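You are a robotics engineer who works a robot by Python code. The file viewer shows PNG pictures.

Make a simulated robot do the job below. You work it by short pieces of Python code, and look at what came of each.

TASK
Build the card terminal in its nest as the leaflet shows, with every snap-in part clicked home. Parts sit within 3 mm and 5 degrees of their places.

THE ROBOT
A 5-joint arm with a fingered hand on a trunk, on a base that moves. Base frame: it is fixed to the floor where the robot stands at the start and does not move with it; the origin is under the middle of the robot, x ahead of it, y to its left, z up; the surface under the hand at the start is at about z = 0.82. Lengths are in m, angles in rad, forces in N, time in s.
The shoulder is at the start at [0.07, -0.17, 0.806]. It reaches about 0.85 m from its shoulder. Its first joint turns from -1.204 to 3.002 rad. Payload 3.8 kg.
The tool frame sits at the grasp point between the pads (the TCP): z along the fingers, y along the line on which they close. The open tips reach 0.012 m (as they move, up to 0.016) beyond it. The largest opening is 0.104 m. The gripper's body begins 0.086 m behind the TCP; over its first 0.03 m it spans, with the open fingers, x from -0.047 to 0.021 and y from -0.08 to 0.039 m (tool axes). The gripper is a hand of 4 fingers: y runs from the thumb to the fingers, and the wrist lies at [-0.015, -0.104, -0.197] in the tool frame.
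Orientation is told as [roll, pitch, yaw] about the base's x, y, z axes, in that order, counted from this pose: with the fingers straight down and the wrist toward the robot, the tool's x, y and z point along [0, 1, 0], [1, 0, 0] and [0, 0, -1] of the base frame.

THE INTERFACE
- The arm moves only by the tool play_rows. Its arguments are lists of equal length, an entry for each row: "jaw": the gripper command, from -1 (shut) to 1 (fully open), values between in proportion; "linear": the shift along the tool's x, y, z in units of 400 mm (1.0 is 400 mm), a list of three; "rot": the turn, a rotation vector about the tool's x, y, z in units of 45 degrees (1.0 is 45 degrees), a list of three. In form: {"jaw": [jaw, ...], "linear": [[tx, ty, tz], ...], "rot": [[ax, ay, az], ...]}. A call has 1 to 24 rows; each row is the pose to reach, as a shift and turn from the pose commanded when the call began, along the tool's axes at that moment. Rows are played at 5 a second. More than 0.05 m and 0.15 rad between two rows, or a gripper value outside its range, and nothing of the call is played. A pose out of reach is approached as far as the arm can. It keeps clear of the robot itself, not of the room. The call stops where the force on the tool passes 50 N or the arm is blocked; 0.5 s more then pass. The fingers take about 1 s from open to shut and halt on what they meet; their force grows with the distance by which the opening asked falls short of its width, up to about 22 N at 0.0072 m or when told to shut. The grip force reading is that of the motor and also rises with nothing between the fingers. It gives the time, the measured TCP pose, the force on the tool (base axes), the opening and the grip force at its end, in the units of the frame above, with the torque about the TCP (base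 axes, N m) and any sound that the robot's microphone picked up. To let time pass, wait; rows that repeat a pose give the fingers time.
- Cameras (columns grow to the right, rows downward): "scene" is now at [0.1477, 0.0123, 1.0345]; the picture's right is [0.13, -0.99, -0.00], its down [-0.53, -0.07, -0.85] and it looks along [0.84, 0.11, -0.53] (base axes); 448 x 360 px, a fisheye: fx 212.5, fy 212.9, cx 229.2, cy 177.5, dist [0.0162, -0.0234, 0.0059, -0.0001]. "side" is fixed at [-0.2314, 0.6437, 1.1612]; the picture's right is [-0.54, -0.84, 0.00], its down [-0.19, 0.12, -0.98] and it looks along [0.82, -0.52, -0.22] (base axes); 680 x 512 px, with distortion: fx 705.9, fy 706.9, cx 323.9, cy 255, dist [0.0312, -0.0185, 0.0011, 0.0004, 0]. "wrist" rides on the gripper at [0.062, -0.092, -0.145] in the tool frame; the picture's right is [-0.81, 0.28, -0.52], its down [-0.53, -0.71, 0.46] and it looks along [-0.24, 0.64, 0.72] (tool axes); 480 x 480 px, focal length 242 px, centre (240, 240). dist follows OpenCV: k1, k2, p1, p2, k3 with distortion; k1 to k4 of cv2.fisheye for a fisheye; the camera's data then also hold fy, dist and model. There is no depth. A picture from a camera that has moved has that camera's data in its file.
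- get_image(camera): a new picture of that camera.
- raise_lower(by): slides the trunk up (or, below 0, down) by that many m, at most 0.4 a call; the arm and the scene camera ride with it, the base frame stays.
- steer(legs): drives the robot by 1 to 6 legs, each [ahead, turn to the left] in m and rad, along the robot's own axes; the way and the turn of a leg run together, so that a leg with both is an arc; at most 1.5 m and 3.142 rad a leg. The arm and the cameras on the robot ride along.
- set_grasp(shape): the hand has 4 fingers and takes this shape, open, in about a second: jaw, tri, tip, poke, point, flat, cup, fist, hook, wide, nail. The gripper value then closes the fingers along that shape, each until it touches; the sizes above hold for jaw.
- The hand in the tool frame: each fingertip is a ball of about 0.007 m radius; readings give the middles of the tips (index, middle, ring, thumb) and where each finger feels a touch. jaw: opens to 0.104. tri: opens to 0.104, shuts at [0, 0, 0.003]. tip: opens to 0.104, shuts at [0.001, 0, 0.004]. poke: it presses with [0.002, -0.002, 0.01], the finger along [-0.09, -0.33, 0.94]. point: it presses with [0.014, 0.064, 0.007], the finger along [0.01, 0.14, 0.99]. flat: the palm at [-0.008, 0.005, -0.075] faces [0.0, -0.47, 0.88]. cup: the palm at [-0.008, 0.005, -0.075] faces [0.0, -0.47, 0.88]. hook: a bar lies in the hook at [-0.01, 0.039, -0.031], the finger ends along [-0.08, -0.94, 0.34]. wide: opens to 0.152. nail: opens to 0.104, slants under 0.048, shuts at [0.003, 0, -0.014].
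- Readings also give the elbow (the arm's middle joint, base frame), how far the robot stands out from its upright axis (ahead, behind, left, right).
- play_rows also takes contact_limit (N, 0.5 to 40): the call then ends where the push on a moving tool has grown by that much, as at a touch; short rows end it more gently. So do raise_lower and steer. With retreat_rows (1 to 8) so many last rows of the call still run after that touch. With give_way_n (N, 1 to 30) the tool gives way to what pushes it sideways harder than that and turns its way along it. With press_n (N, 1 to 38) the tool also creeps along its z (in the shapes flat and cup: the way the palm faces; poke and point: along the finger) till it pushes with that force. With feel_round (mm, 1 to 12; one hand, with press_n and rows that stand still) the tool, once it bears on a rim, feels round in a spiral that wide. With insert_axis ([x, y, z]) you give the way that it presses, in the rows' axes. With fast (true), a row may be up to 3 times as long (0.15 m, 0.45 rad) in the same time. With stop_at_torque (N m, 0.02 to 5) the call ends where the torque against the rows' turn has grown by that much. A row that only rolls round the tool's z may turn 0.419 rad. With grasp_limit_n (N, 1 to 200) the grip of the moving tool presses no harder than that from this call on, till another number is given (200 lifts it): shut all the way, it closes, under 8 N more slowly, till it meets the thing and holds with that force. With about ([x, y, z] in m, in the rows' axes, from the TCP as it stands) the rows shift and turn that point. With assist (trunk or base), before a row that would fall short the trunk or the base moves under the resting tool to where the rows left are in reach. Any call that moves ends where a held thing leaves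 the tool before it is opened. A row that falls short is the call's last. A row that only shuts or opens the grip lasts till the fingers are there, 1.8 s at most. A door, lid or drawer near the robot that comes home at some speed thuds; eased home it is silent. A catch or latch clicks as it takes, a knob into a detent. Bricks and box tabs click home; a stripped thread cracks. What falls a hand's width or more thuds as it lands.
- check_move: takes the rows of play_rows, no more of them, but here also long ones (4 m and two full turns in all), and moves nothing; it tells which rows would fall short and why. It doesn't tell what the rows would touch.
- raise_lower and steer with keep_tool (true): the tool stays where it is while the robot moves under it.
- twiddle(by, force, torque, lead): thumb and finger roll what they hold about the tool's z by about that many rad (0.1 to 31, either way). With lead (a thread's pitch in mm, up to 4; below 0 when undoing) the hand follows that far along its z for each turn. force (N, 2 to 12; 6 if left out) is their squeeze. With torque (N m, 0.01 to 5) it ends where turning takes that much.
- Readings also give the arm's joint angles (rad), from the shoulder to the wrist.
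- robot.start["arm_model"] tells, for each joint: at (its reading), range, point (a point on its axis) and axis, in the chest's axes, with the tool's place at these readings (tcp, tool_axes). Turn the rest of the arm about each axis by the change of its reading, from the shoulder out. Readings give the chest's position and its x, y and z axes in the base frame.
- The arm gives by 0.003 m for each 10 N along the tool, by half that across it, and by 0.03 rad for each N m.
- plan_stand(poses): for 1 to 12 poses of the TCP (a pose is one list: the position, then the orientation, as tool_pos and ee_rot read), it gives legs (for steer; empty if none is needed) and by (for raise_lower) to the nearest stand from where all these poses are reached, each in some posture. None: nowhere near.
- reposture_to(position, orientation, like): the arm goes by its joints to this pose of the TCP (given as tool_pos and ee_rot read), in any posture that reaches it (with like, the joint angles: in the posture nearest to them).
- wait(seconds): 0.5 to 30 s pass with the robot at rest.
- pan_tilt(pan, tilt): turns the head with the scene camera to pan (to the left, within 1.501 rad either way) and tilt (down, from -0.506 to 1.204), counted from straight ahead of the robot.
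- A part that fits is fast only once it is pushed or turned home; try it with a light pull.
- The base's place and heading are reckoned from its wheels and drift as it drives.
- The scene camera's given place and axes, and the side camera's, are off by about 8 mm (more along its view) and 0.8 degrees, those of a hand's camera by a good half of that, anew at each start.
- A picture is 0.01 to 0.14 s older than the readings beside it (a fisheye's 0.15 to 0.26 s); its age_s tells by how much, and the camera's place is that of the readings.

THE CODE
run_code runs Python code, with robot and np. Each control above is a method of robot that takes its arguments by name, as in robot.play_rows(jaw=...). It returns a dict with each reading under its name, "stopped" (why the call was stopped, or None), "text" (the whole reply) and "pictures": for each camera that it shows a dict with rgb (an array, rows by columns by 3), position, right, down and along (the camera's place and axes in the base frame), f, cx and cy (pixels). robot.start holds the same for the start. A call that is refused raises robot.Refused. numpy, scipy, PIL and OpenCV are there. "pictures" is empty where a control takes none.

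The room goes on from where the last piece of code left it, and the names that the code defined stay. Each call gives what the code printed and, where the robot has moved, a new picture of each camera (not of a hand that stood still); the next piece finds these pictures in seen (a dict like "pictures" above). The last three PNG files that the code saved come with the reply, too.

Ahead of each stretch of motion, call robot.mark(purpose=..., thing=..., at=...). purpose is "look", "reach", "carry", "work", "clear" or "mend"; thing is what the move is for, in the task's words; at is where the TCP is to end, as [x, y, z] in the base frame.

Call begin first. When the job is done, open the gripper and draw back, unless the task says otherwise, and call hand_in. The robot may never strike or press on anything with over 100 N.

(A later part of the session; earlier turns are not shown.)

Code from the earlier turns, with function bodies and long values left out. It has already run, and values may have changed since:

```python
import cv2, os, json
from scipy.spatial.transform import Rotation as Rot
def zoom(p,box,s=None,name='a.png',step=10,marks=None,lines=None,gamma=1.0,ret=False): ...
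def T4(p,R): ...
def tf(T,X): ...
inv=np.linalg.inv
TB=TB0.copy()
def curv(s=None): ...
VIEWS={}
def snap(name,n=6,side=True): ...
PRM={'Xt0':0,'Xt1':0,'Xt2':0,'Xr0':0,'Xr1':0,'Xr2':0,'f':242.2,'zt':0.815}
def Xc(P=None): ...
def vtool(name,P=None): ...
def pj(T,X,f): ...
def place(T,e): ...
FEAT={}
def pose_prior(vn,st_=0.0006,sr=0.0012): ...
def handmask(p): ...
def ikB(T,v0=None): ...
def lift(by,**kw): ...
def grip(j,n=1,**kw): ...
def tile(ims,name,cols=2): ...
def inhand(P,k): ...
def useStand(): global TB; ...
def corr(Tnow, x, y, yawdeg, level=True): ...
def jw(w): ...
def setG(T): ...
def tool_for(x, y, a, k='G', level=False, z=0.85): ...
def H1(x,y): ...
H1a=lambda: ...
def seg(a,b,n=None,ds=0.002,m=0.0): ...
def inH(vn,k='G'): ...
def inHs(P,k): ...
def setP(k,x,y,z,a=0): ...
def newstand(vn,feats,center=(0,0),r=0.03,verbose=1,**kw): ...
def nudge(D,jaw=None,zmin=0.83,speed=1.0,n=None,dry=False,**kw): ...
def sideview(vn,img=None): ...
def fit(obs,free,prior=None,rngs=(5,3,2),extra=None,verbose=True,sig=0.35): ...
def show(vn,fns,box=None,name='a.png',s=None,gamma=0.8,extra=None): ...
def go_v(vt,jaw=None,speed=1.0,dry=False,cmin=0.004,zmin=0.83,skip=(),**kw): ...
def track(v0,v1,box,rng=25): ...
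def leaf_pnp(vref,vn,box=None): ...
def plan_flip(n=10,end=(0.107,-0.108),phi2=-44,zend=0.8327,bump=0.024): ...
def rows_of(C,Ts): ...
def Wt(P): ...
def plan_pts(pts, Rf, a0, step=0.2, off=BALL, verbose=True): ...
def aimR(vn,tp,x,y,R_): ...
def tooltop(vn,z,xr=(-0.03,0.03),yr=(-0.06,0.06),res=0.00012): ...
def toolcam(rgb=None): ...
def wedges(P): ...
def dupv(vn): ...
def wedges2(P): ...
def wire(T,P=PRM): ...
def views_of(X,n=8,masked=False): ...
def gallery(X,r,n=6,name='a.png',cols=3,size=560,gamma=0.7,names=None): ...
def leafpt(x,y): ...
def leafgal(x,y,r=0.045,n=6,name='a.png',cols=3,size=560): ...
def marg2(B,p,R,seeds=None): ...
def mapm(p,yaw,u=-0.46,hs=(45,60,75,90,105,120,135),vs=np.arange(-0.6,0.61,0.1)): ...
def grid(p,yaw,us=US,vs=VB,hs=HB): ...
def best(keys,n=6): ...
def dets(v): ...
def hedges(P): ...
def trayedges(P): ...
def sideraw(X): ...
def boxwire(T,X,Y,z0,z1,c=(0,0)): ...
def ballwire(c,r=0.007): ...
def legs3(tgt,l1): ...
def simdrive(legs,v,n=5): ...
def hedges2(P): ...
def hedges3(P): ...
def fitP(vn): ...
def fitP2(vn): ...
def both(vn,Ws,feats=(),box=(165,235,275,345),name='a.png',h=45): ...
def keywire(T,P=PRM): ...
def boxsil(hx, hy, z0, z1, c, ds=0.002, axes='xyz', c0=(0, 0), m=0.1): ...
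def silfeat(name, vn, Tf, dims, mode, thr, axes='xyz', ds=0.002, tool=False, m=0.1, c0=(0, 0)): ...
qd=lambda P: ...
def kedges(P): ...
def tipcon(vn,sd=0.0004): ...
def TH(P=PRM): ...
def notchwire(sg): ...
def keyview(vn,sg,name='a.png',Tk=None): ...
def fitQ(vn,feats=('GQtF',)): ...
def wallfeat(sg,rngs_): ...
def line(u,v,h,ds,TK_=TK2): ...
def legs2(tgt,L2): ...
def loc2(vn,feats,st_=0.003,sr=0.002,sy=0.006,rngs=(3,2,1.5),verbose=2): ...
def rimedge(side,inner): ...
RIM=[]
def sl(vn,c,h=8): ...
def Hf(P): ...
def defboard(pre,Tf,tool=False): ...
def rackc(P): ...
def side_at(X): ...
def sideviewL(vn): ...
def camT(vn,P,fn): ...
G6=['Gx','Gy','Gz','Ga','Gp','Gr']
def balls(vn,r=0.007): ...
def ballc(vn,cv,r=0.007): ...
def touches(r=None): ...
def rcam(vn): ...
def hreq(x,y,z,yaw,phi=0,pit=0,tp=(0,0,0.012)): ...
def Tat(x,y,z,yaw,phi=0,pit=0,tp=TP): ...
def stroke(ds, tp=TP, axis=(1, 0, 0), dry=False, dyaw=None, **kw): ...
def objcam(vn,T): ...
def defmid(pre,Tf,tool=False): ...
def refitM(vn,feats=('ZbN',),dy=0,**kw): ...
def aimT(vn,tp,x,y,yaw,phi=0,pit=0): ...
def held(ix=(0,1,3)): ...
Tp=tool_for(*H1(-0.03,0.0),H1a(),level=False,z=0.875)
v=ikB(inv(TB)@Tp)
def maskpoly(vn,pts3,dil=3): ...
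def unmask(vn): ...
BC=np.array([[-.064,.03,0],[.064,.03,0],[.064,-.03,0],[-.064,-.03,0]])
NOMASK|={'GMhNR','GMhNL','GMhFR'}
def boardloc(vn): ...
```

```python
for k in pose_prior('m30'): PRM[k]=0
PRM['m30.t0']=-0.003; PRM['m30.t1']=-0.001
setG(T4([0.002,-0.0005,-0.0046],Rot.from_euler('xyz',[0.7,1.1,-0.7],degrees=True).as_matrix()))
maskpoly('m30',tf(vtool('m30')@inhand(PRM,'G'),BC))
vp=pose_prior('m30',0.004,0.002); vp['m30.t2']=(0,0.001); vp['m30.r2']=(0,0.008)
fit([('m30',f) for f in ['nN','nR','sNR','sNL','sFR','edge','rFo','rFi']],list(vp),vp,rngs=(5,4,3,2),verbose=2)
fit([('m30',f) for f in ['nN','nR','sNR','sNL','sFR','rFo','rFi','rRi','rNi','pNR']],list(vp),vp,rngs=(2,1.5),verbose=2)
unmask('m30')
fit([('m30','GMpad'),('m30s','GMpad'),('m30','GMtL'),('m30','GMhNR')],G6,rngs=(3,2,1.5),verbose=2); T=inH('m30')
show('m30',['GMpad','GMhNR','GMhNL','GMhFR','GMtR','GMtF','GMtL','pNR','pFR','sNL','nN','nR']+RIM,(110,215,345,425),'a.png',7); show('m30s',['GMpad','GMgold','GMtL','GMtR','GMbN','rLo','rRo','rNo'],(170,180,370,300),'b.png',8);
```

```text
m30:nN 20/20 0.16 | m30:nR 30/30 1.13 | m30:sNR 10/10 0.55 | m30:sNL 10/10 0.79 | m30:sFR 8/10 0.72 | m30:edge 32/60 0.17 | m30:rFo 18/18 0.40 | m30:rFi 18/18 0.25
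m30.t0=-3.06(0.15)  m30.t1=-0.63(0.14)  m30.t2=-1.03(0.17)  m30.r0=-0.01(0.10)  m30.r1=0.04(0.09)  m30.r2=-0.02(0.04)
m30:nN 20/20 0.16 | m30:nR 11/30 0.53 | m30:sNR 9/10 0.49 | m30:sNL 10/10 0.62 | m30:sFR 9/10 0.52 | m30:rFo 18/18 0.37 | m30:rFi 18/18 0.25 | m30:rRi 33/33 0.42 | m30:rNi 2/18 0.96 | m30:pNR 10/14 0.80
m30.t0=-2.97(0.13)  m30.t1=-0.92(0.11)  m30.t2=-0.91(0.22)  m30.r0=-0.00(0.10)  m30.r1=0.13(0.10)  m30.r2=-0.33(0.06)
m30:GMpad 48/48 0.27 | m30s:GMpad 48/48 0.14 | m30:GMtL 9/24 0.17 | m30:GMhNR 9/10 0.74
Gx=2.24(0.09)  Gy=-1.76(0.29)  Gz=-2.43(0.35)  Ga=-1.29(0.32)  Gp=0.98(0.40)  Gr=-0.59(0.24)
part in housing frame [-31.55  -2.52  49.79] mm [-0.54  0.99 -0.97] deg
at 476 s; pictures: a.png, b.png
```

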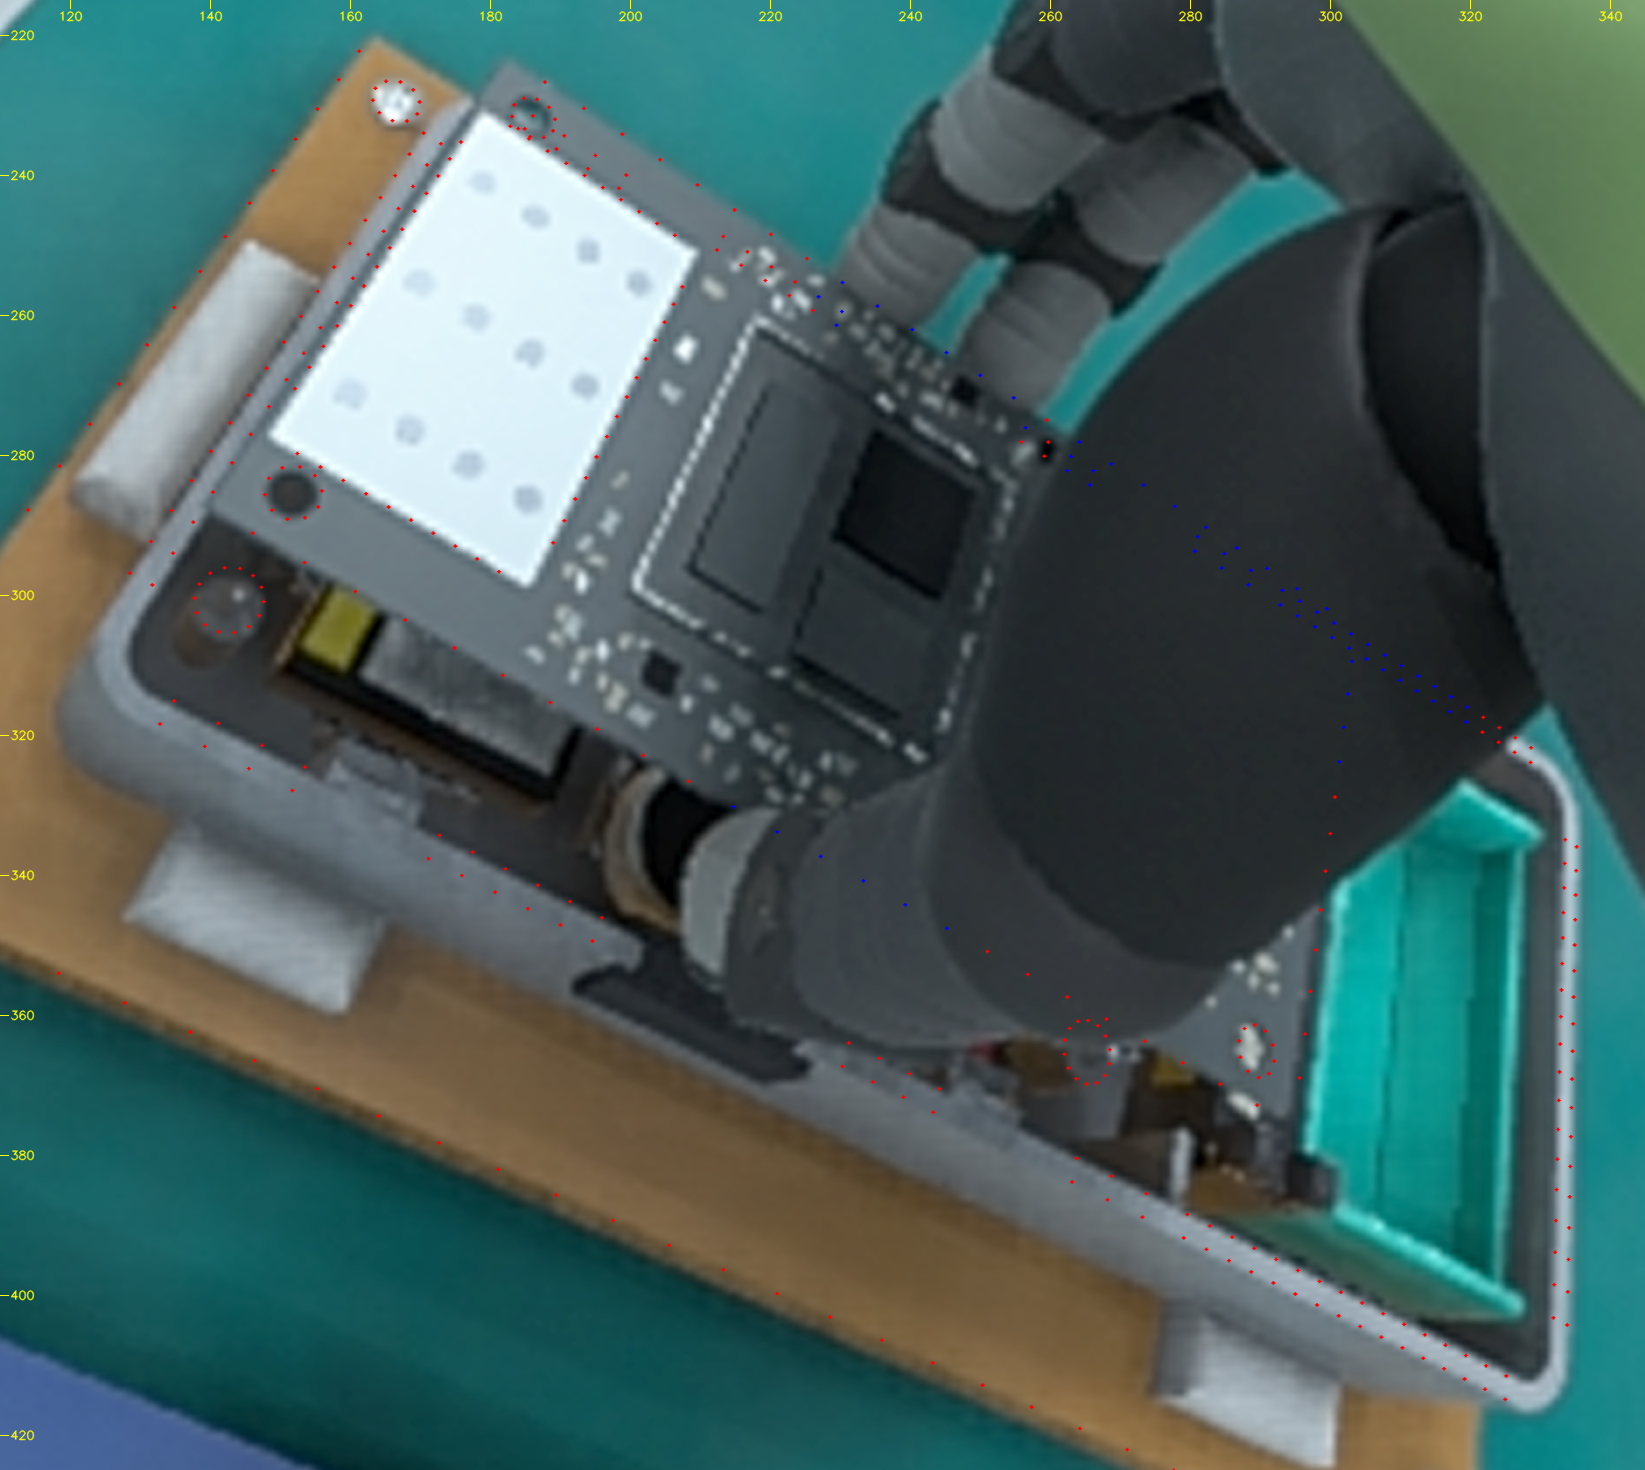

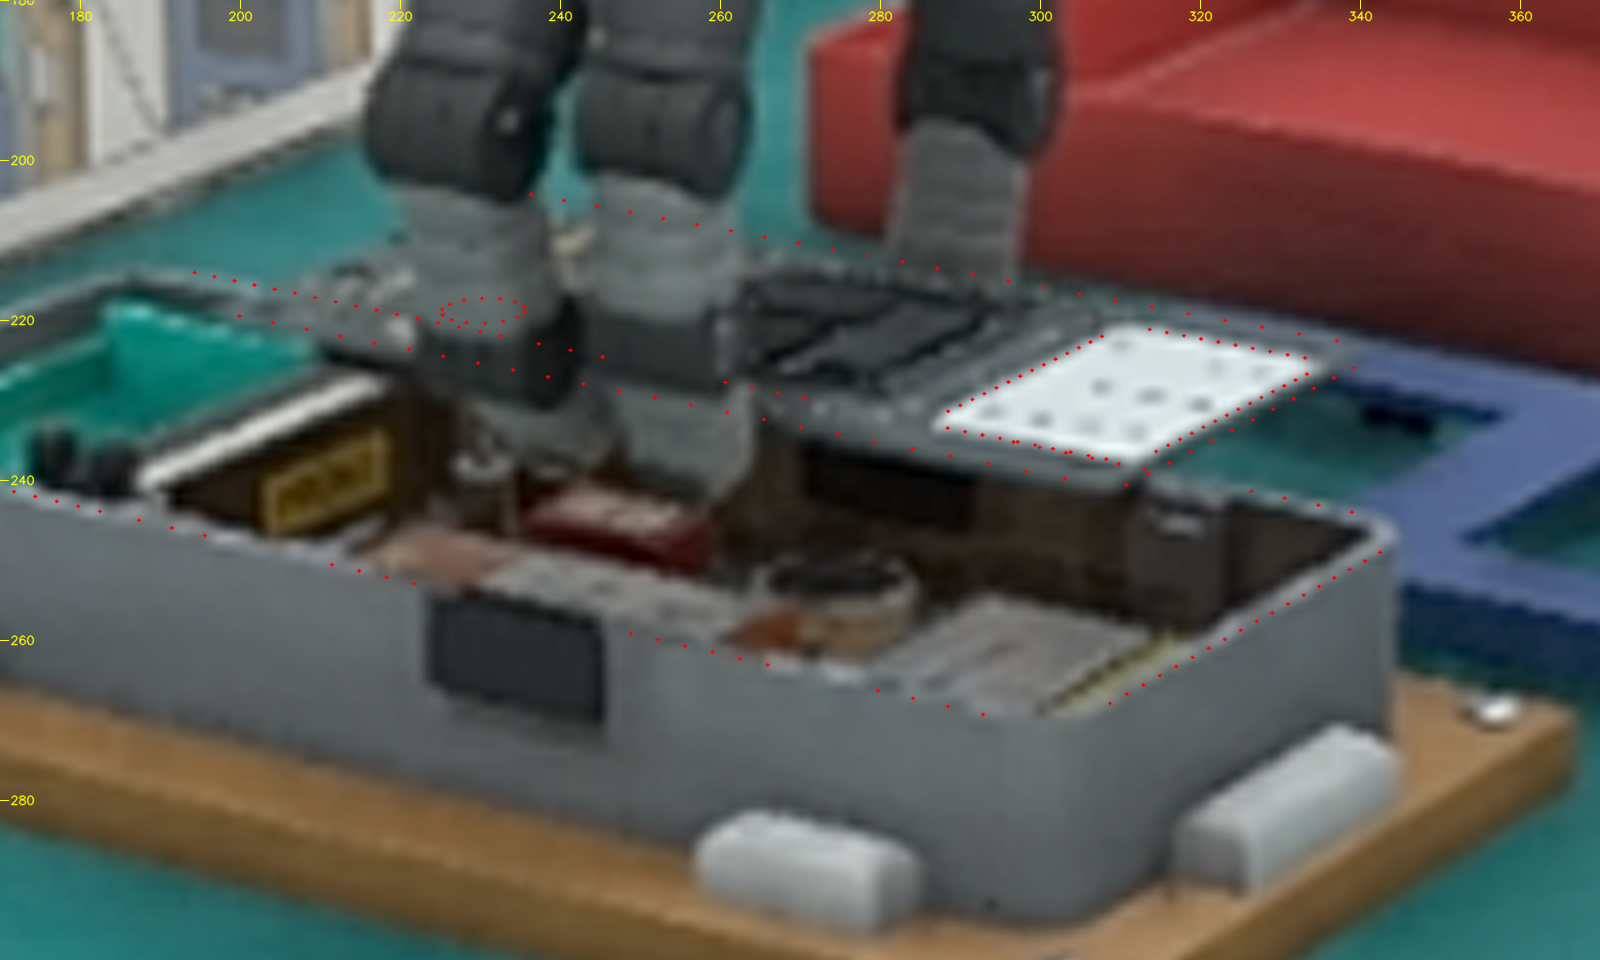

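```python
D=corr(T,*H1(-0.03,-0.0002),H1a(),level=False)
dz=nudge(D,dry=True); nudge(D,n=2)
assert held()
lift(0.8705-(vtool('m30')[2,3]+dz),contact_limit=4)
snap('m31',n=4); sideview('m31')
def boardloc(vn,prev):
    for k in pose_prior(vn): PRM[k]=PRM[k.replace(vn,prev)]
    maskpoly(vn,tf(vtool(vn)@inhand(PRM,'G'),BC))
    vp={k:(PRM[k],s_) for k,(m_,s_) in pose_prior(vn,0.002,0.002).items()}; vp[vn+'.r2']=(PRM[vn+'.r2'],0.005)
    fit([(vn,f) for f in ['nN','sNR','sNL','sFR','rFo','rFi','rRi']],list(vp),vp,rngs=(3,2),verbose=0)
    fit([(vn,f) for f in ['rFo','rFi','rRi','rNi','rNo','pNR','sNR','sNL','sFR','nN']],list(vp),vp,rngs=(2,1.5),verbose=2)
    unmask(vn)
    fit([(vn,'GMpad'),(vn+'s','GMpad'),(vn,'GMtL'),(vn,'GMfR')],G6,rngs=(3,2,1.5),verbose=2); return inH(vn)
T=boardloc('m31','m30')
show('m31',['GMpad','GMhNR','GMhNL','GMhFR','GMtR','GMtF','GMtL','pNR','pFR','sNL','nN','nR']+RIM,(110,215,345,425),'a.png',7); show('m31s',['GMpad','GMgold','GMtL','GMtR','GMbN','rLo','rRo','rNo'],(170,180,370,300),'b.png',8);
```

```text
nudge mm [1.51 2.31 7.25] chest off -0.1
nudge mm [1.51 2.31 7.25] chest off -0.1
t 477.1 stop None | tcp [-31.    3.4 888.9] rpy [-0.06  0.   91.23] | F [0.0, 0.2, 0.3] M [-0.01, -0.01, -0.05] | w 0.0551 gf 6.2 | base [-731.    18.8] 46.55 chest 1.1629
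   >> touch: [[0.009, 0.0294, 0.0043], [-0.0083, 0.028, 0.0043], -, [-0.0005, -0.0311, 0.0033]]
   >> joints allow a turn about the tool's z of: [0.0, 0.0]
t 478.7 stop None | tcp [-28.2   3.3 870.4] rpy [-0.17  0.11 91.12] | F [1.0, 0.0, 0.5] M [-0.01, -0.02, -0.02] | w 0.0551 gf 5.5 | base [-730.6   19.1] 46.54 chest 1.144
   >> touch: [[0.0086, 0.0296, 0.0038], [-0.0085, 0.0285, 0.0031], -, [-0.001, -0.0311, 0.0036]]
m31:rFo 14/18 0.36 | m31:rFi 16/18 0.25 | m31:rRi 33/33 0.19 | m31:rNi 2/18 0.51 | m31:rNo 18/18 0.22 | m31:pNR 7/14 0.41 | m31:sNR 9/10 0.94 | m31:sNL 10/10 0.39 | m31:sFR 8/10 0.76 | m31:nN 20/20 0.36
m31.t0=-3.88(0.09)  m31.t1=-0.92(0.10)  m31.t2=0.81(0.22)  m31.r0=-0.00(0.10)  m31.r1=0.11(0.09)  m31.r2=-0.62(0.06)
m31:GMpad 48/48 0.26 | m31s:GMpad 48/48 0.16 | m31:GMtL 8/24 0.60 | m31:GMfR 4/6 0.41
Gx=2.16(0.09)  Gy=-1.56(0.19)  Gz=-2.30(0.38)  Ga=-0.99(0.21)  Gp=0.99(0.43)  Gr=-0.49(0.27)
part in housing frame [-29.87   0.6   39.45] mm [-0.6   0.93 -0.05] deg
at 479 s; pictures: scene, wrist, side, a.png, b.png
```

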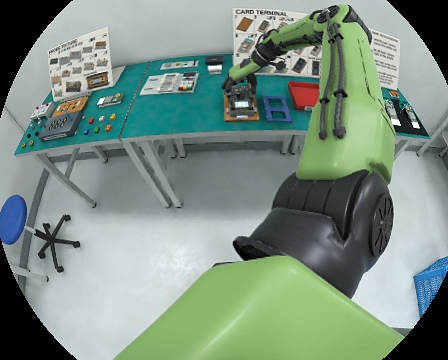

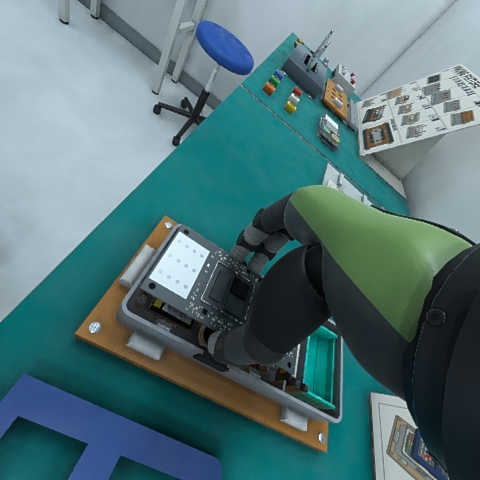

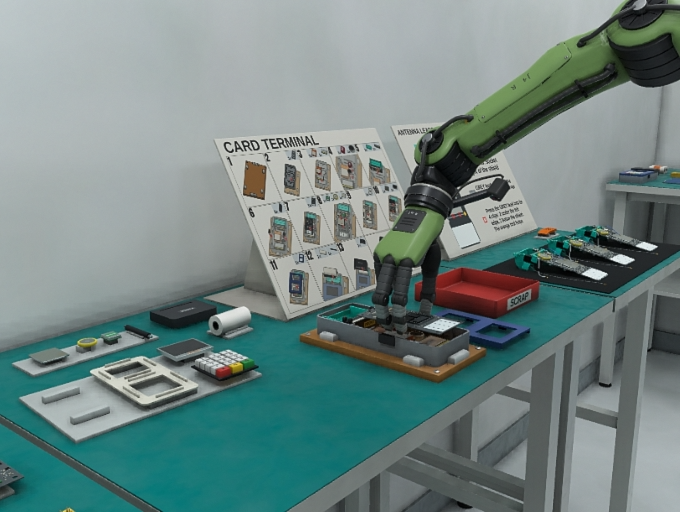

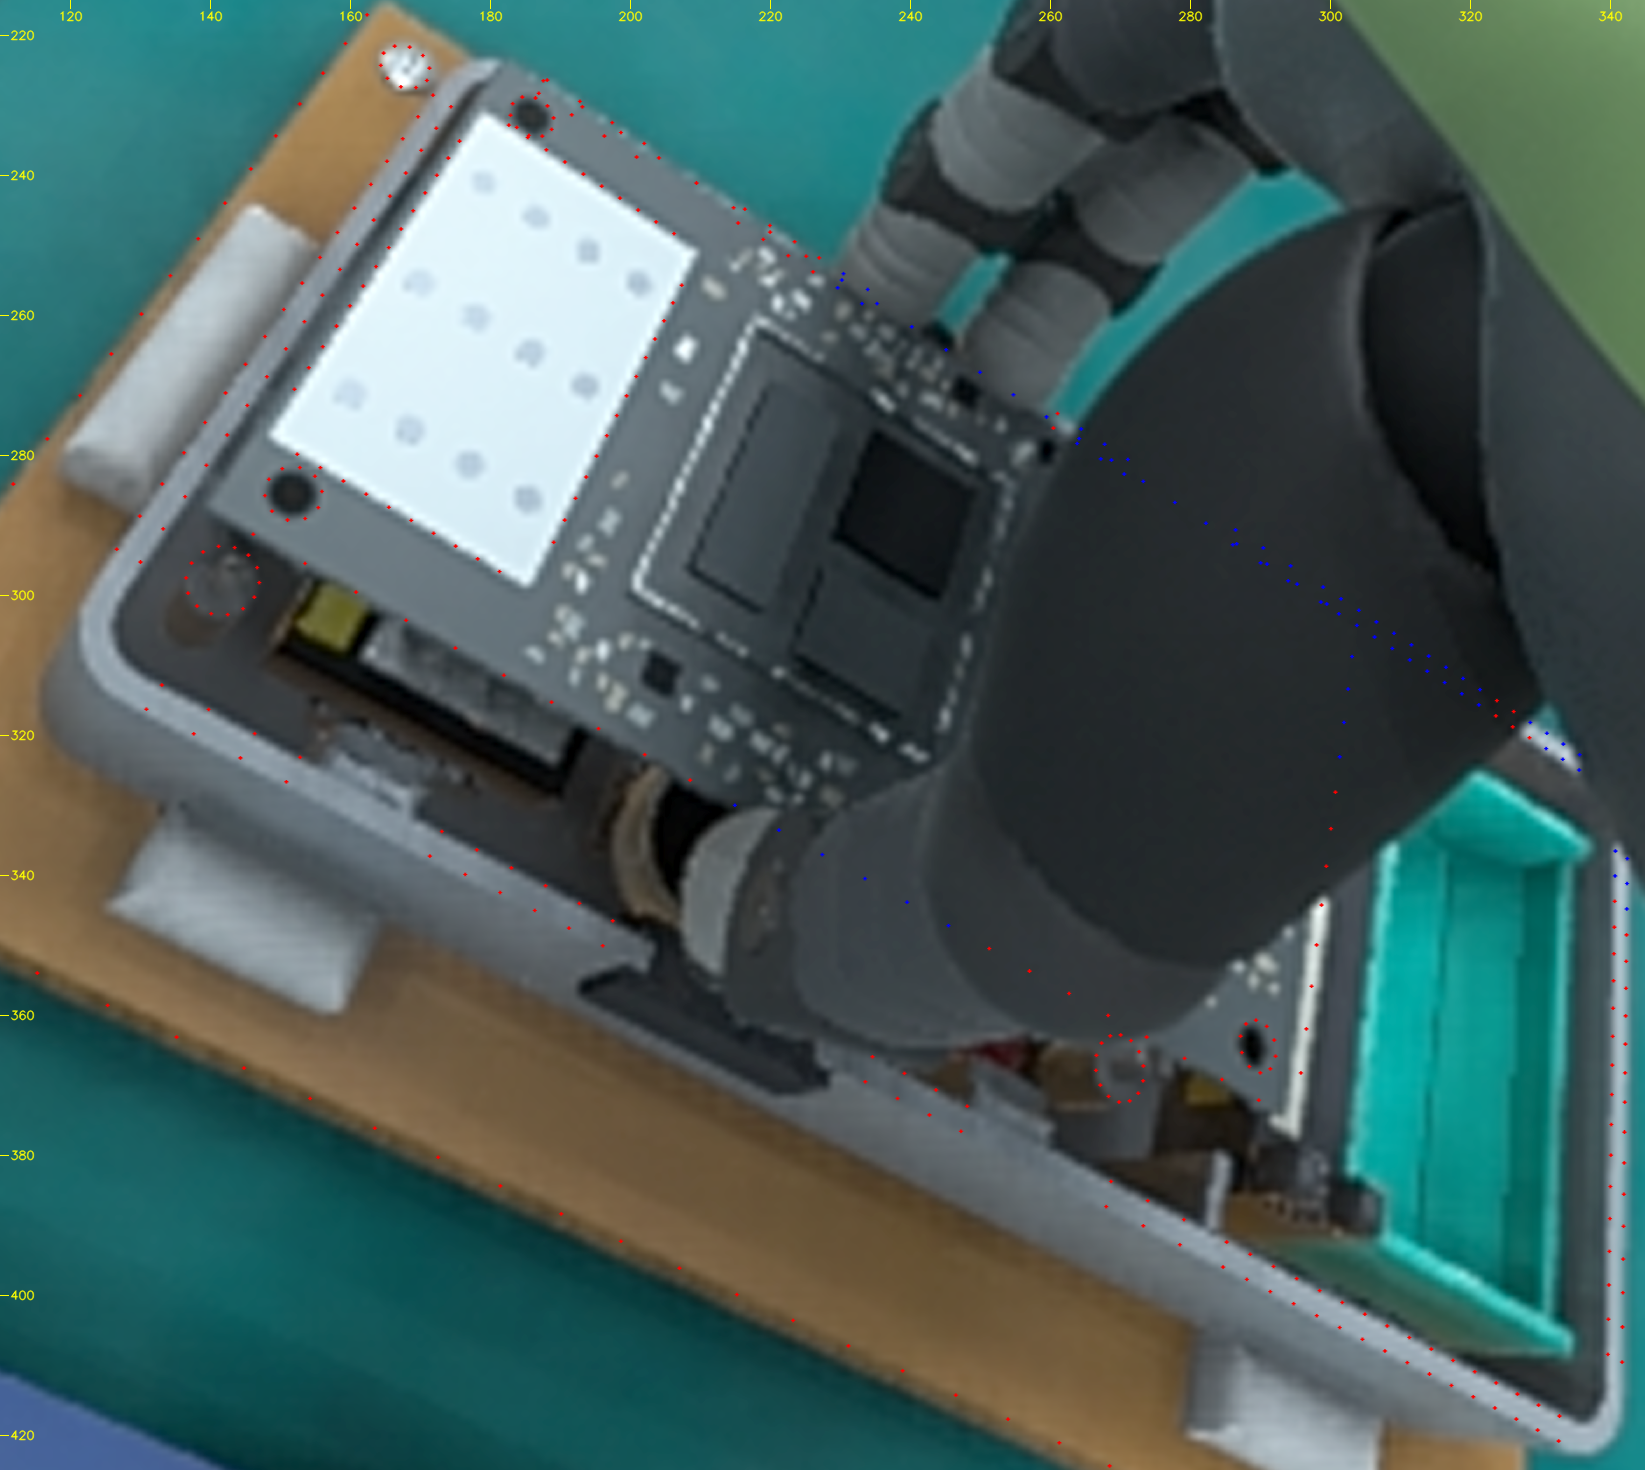

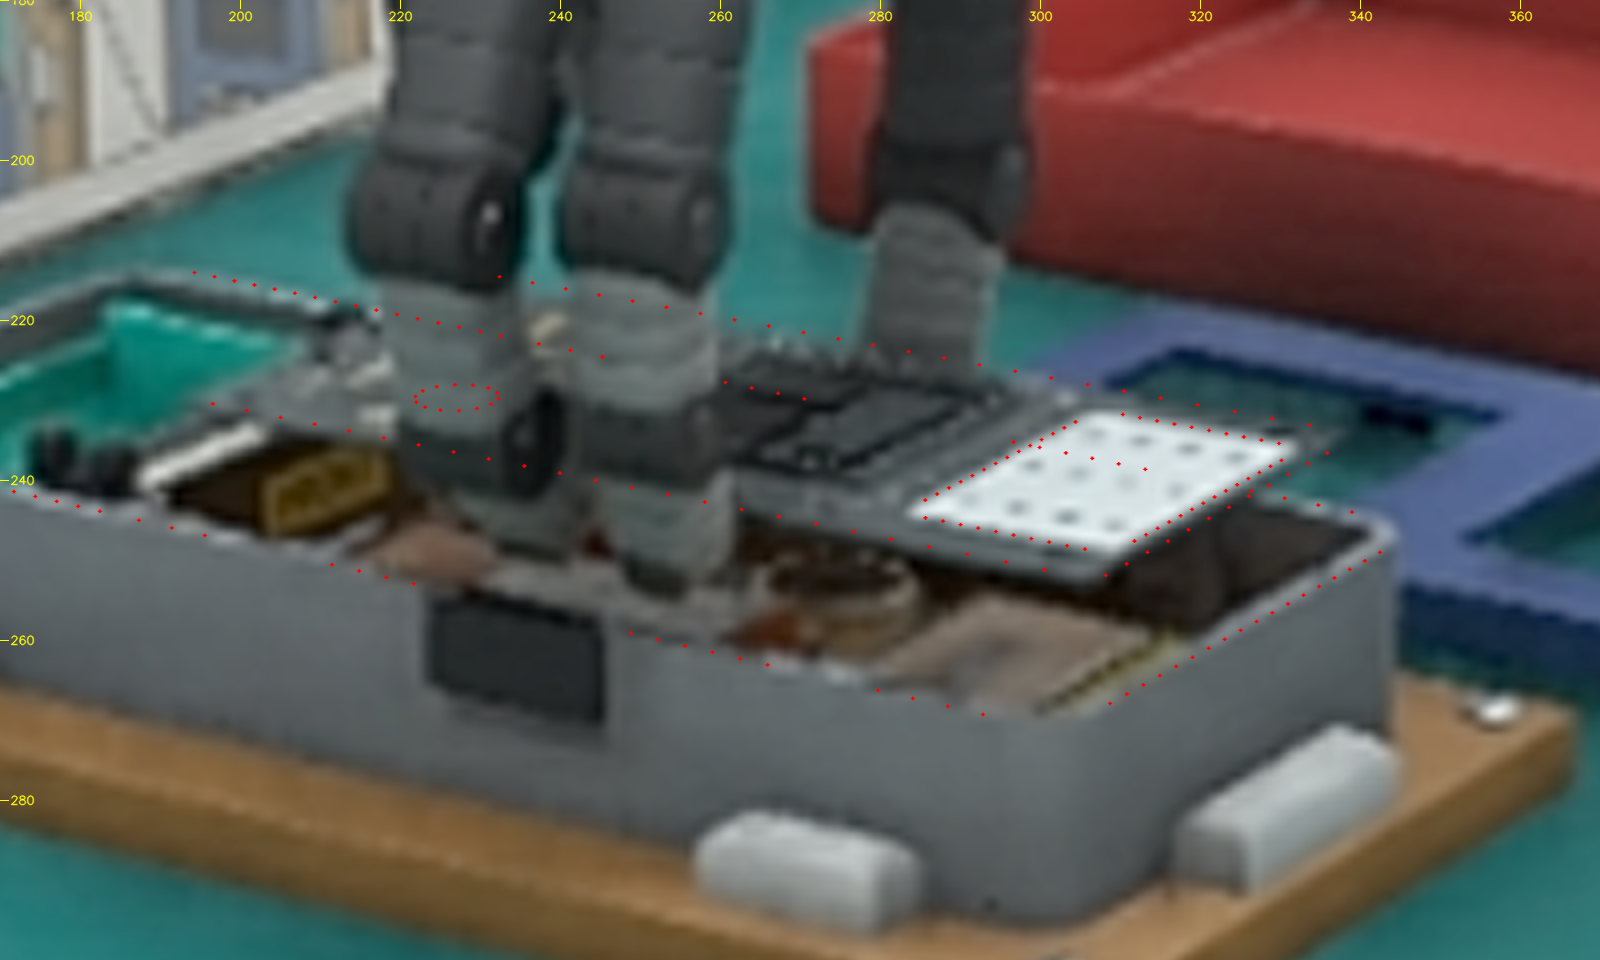

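```python
D=corr(T,*H1(-0.0299,-0.0004),H1a(),level=False)
dz=nudge(D,dry=True); nudge(D,n=1)
lift(-0.0024-dz,contact_limit=3)
snap('m32',n=4); sideview('m32'); T=boardloc('m32','m31')
a=show('m32',['GMhNR','pNR','rNi','rRi','GMpad'],(120,265,180,325),None,14,gamma=0.6); b=show('m32',['GMhFR','pFR','rRi','GMtF','GMfR'],(250,335,310,395),None,14,gamma=0.6); tile([a,b],'a.png',2)
```

```text
nudge mm [-0.04 -1.   -0.59] chest off -0.8
nudge mm [-0.04 -1.   -0.59] chest off -0.8
t 479.4 stop None | tcp [-28.4   3.  870. ] rpy [-0.17  0.11 91.12] | F [-0.9, 0.3, -0.2] M [0.0, -0.02, -0.02] | w 0.0551 gf 5.7 | base [-730.3   19.2] 46.53 chest 1.144
   >> touch: [[0.009, 0.0294, 0.0039], [-0.0099, 0.0288, 0.004], -, [-0.0013, -0.0299, 0.0036]]
   >> joints allow a turn about the tool's z of: [0.0, 0.0]
t 480.0 stop None | tcp [-29.    2.  867.4] rpy [ 0.06  0.   91.12] | F [-0.1, -0.9, -0.5] M [-0.04, -0.05, 0.0] | w 0.0546 gf 5.4 | base [-730.3   19.3] 46.52 chest 1.1416
   >> touch: [[0.0083, 0.03, 0.0041], [-0.0082, 0.0283, 0.004], -, [-0.0007, -0.0311, 0.003]]
m32:rFo 13/18 0.29 | m32:rFi 14/18 0.24 | m32:rRi 32/33 0.20 | m32:rNi 1/18 0.58 | m32:rNo 18/18 0.23 | m32:pNR 6/14 0.34 | m32:sNR 9/10 0.95 | m32:sNL 10/10 0.56 | m32:sFR 9/10 0.76 | m32:nN 20/20 0.44
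m32.t0=-3.36(0.09)  m32.t1=-0.71(0.10)  m32.t2=0.71(0.22)  m32.r0=-0.00(0.10)  m32.r1=0.06(0.09)  m32.r2=-0.60(0.06)
m32:GMpad 48/48 0.23 | m32s:GMpad 48/48 0.15 | m32:GMtL 0/24 0.00 | m32:GMfR 6/6 0.29
Gx=2.12(0.09)  Gy=-1.43(0.18)  Gz=-2.40(0.38)  Ga=-0.89(0.20)  Gp=1.77(0.43)  Gr=-1.29(0.28)
part in housing frame [-30.25  -0.35  36.24] mm [-1.29  1.89  0.07] deg
at 480 s; pictures: scene, wrist, side, a.png
```

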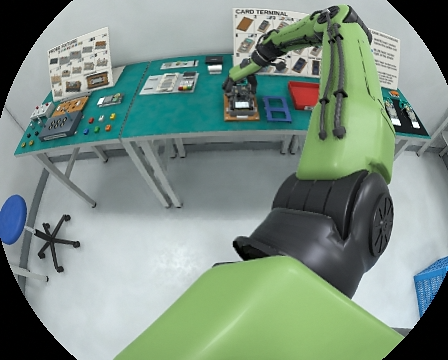

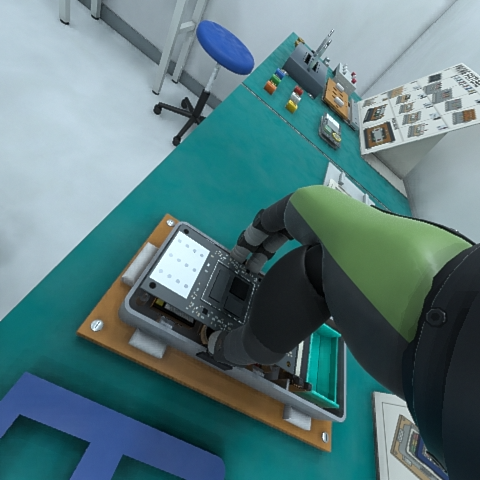

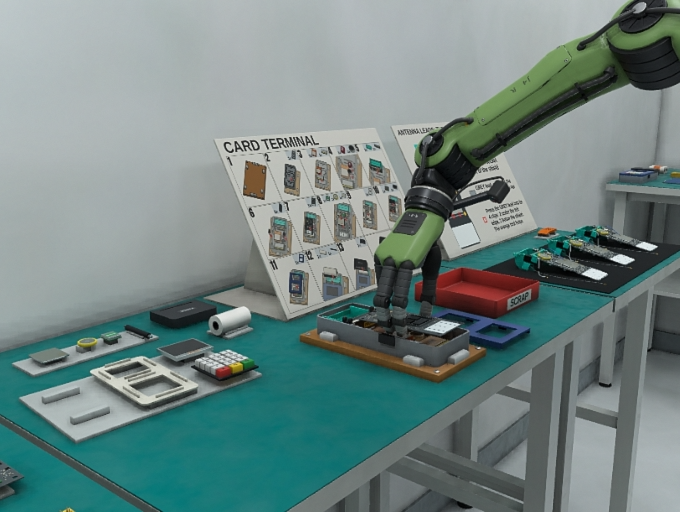

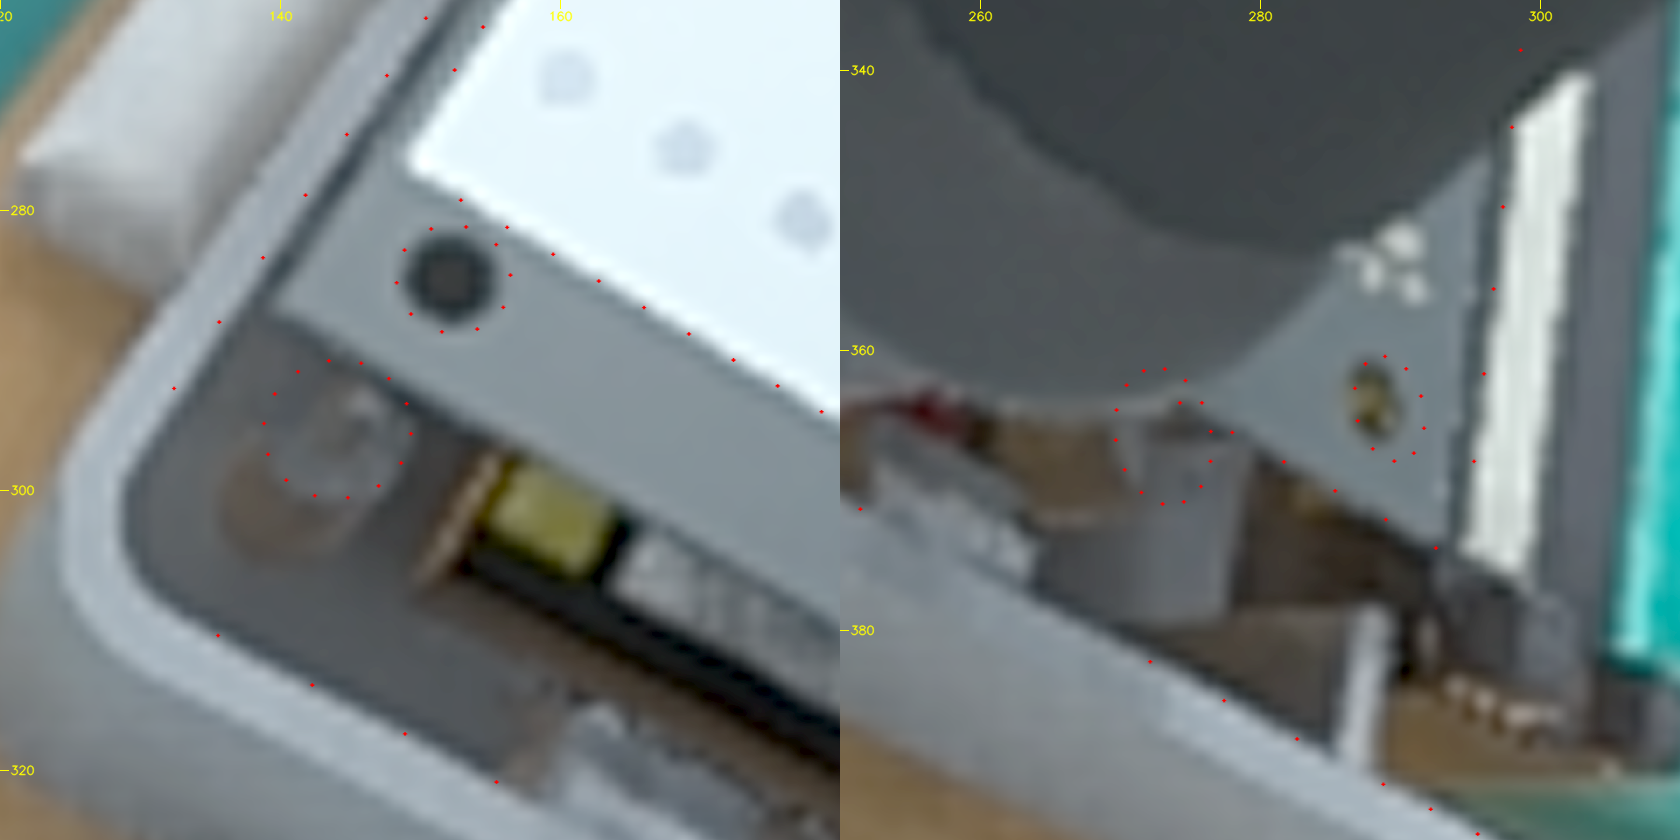

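```python
grip(jw(0.067),n=2)
snap('m33',n=4); sideview('m33')
zoom(VIEWS['m33'],(110,215,345,425),7,'a.png',10,gamma=0.6);
```

```text
t 481.3 stop None | tcp [-29.2   2.2 867.8] rpy [-0.06  0.   91.23] | F [0.4, 0.2, 0.5] M [0.03, -0.02, -0.01] | w 0.0658 gf 0.1 | base [-730.4   19.2] 46.53 chest 1.1417
   >> mean force: [0.42, 0.04, -0.24]
   >> joints allow a turn about the tool's z of: [0.0, 0.0]
   tips [[0.0089, 0.0404, 0.0036], [-0.0077, 0.0404, 0.0033], [-0.0245, -0.0074, -0.0558], [-0.0009, -0.042, 0.003]]
at 481 s; pictures: scene, wrist, side, a.png
```

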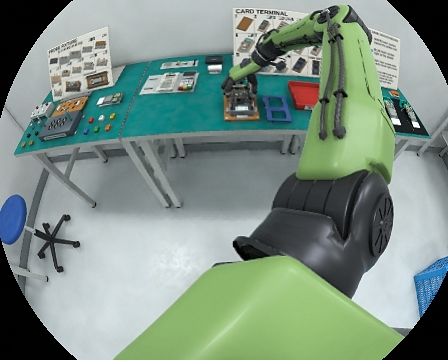

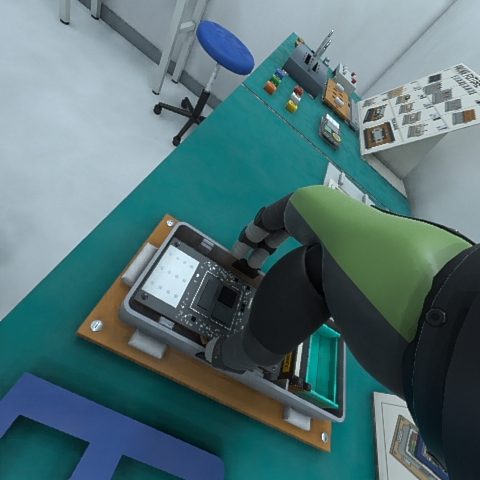

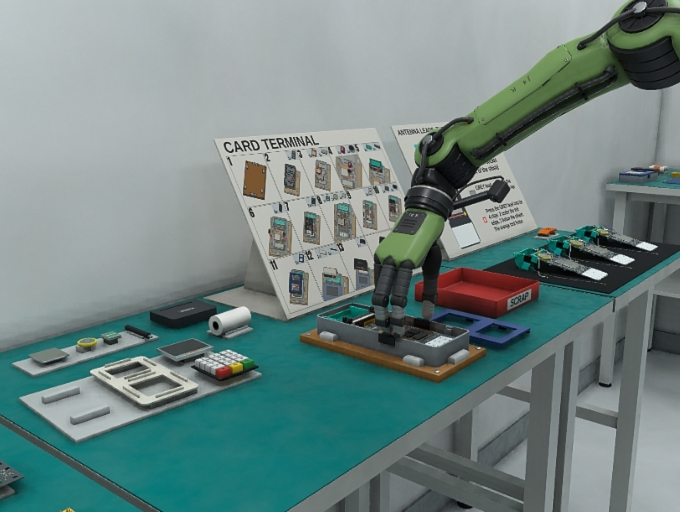

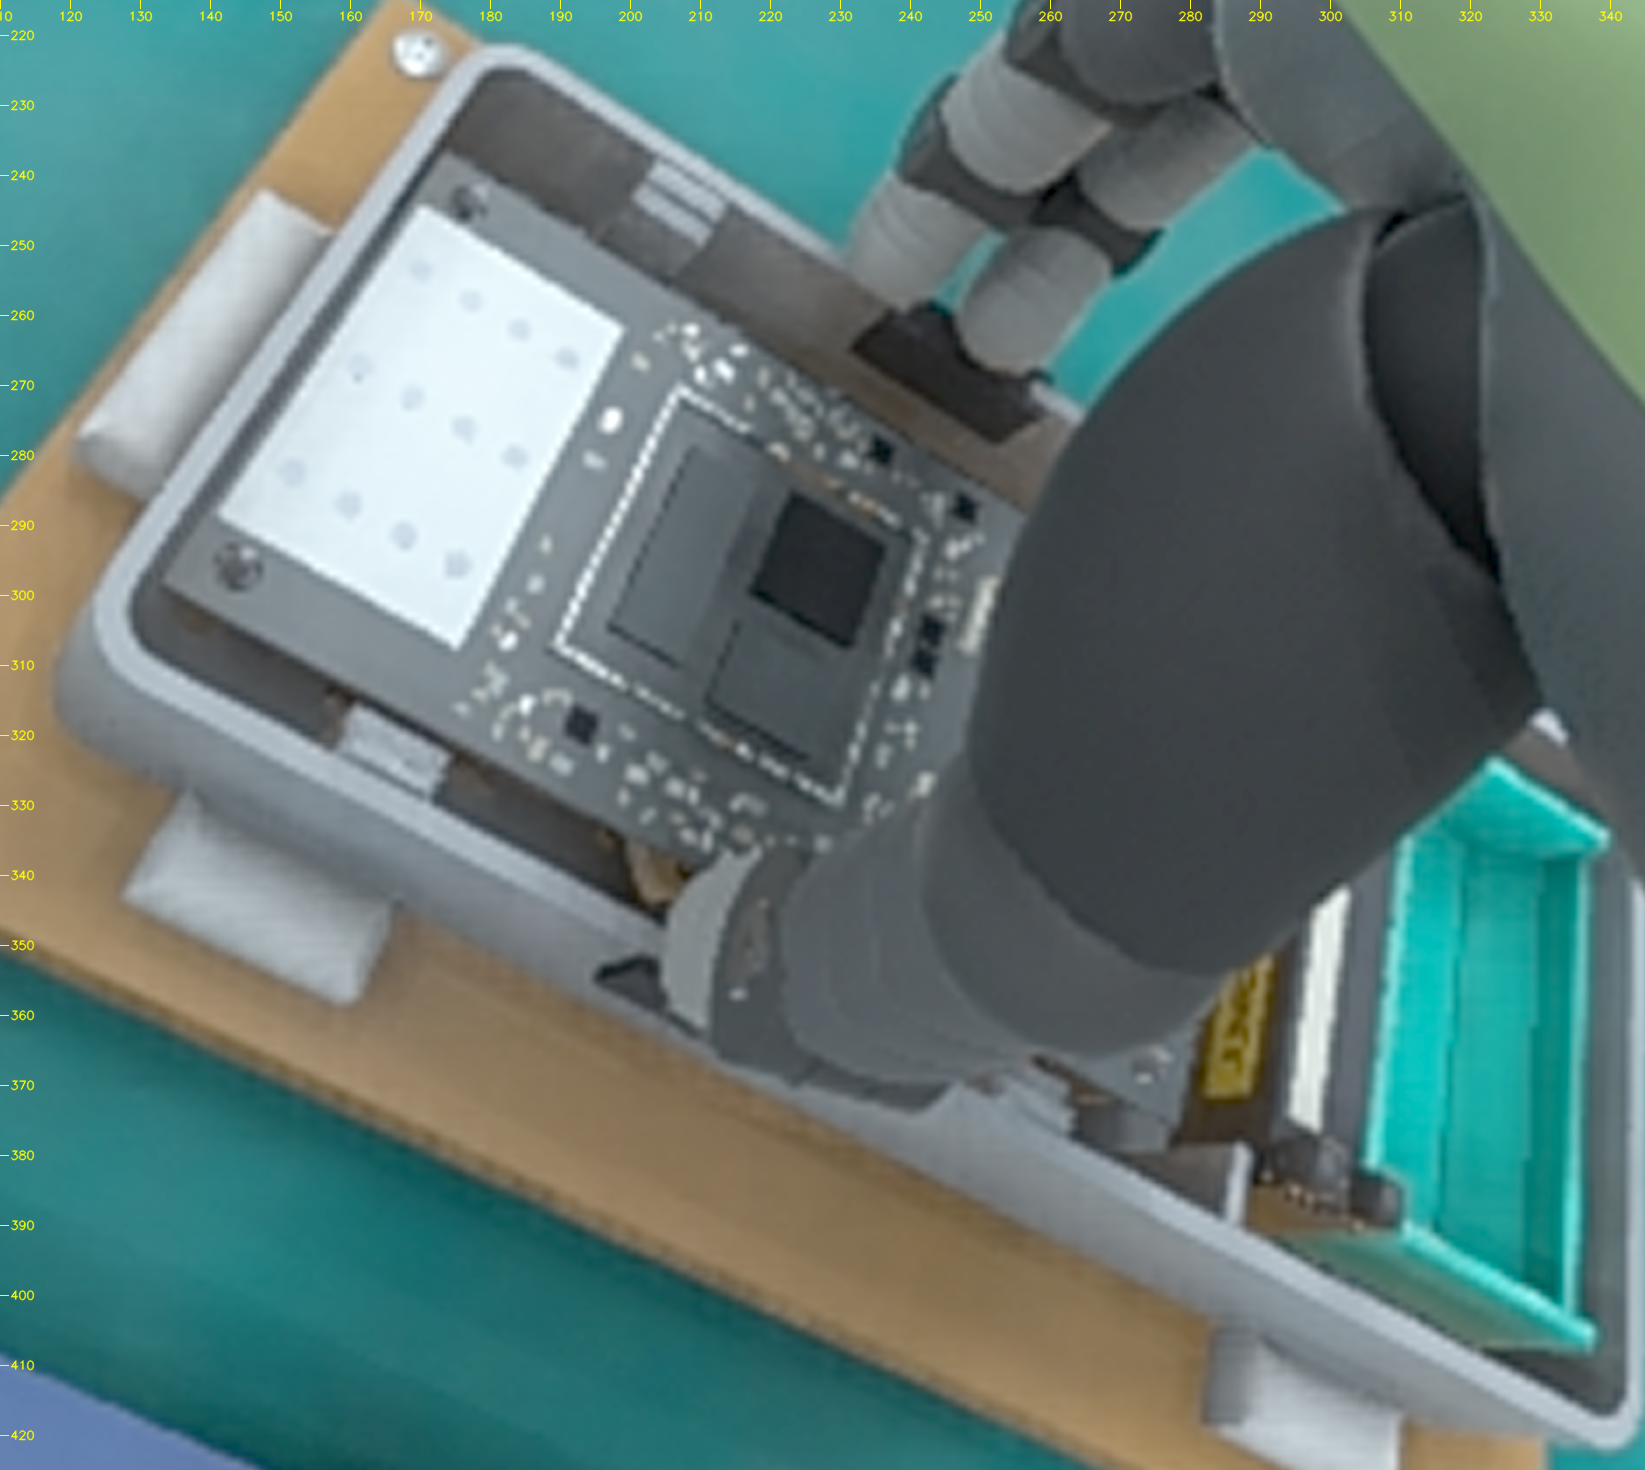

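```python
for k in pose_prior('m33'): PRM[k]=PRM[k.replace('m33','m32')]
loc2('m33',RIM)
setP('M1',-0.03,0,0.0165,0)
defboard('M1',lambda P: inHs(P,'M1'))
M16=['M1'+c for c in 'xyzapr']
FEAT['M1tL']=(FEAT['M1tL'][0],'any',4)
fit([('m33',f) for f in ['M1pad','M1tL','M1tR']],M16,{'M1p':(0,0.01),'M1r':(0,0.01)},rngs=(3,2,1.5),verbose=2)
a=show('m33',['M1hNR','M1hNL','M1pad','M1tL','M1tR'],(125,230,205,310),None,10.5,gamma=0.7); b=show('m33',['M1hFR','M1tF','M1tR'],(240,330,320,410),None,10.5,gamma=0.6); tile([a,b],'a.png',2)
```

```text
m33:rLi 10/33 0.35 | m33:rLo 9/33 0.18 | m33:rRi 31/33 0.27 | m33:rRo 31/33 0.37 | m33:rNi 18/18 0.21 | m33:rNo 18/18 0.23 | m33:rFi 14/18 0.30 | m33:rFo 13/18 0.36
m33.t0=-3.36(0.08)  m33.t1=-0.54(0.10)  m33.t2=0.81(0.23)  m33.r0=0.01(0.11)  m33.r1=0.05(0.09)  m33.r2=-0.75(0.06)
m33:M1pad 48/48 0.08 | m33:M1tL 15/24 0.61 | m33:M1tR 16/24 0.38
M1x=-29.84(0.11)  M1y=0.58(0.36)  M1z=14.96(0.80)  M1a=0.22(0.22)  M1p=0.04(0.49)  M1r=0.08(0.45)
at 481 s; pictures: a.png
```

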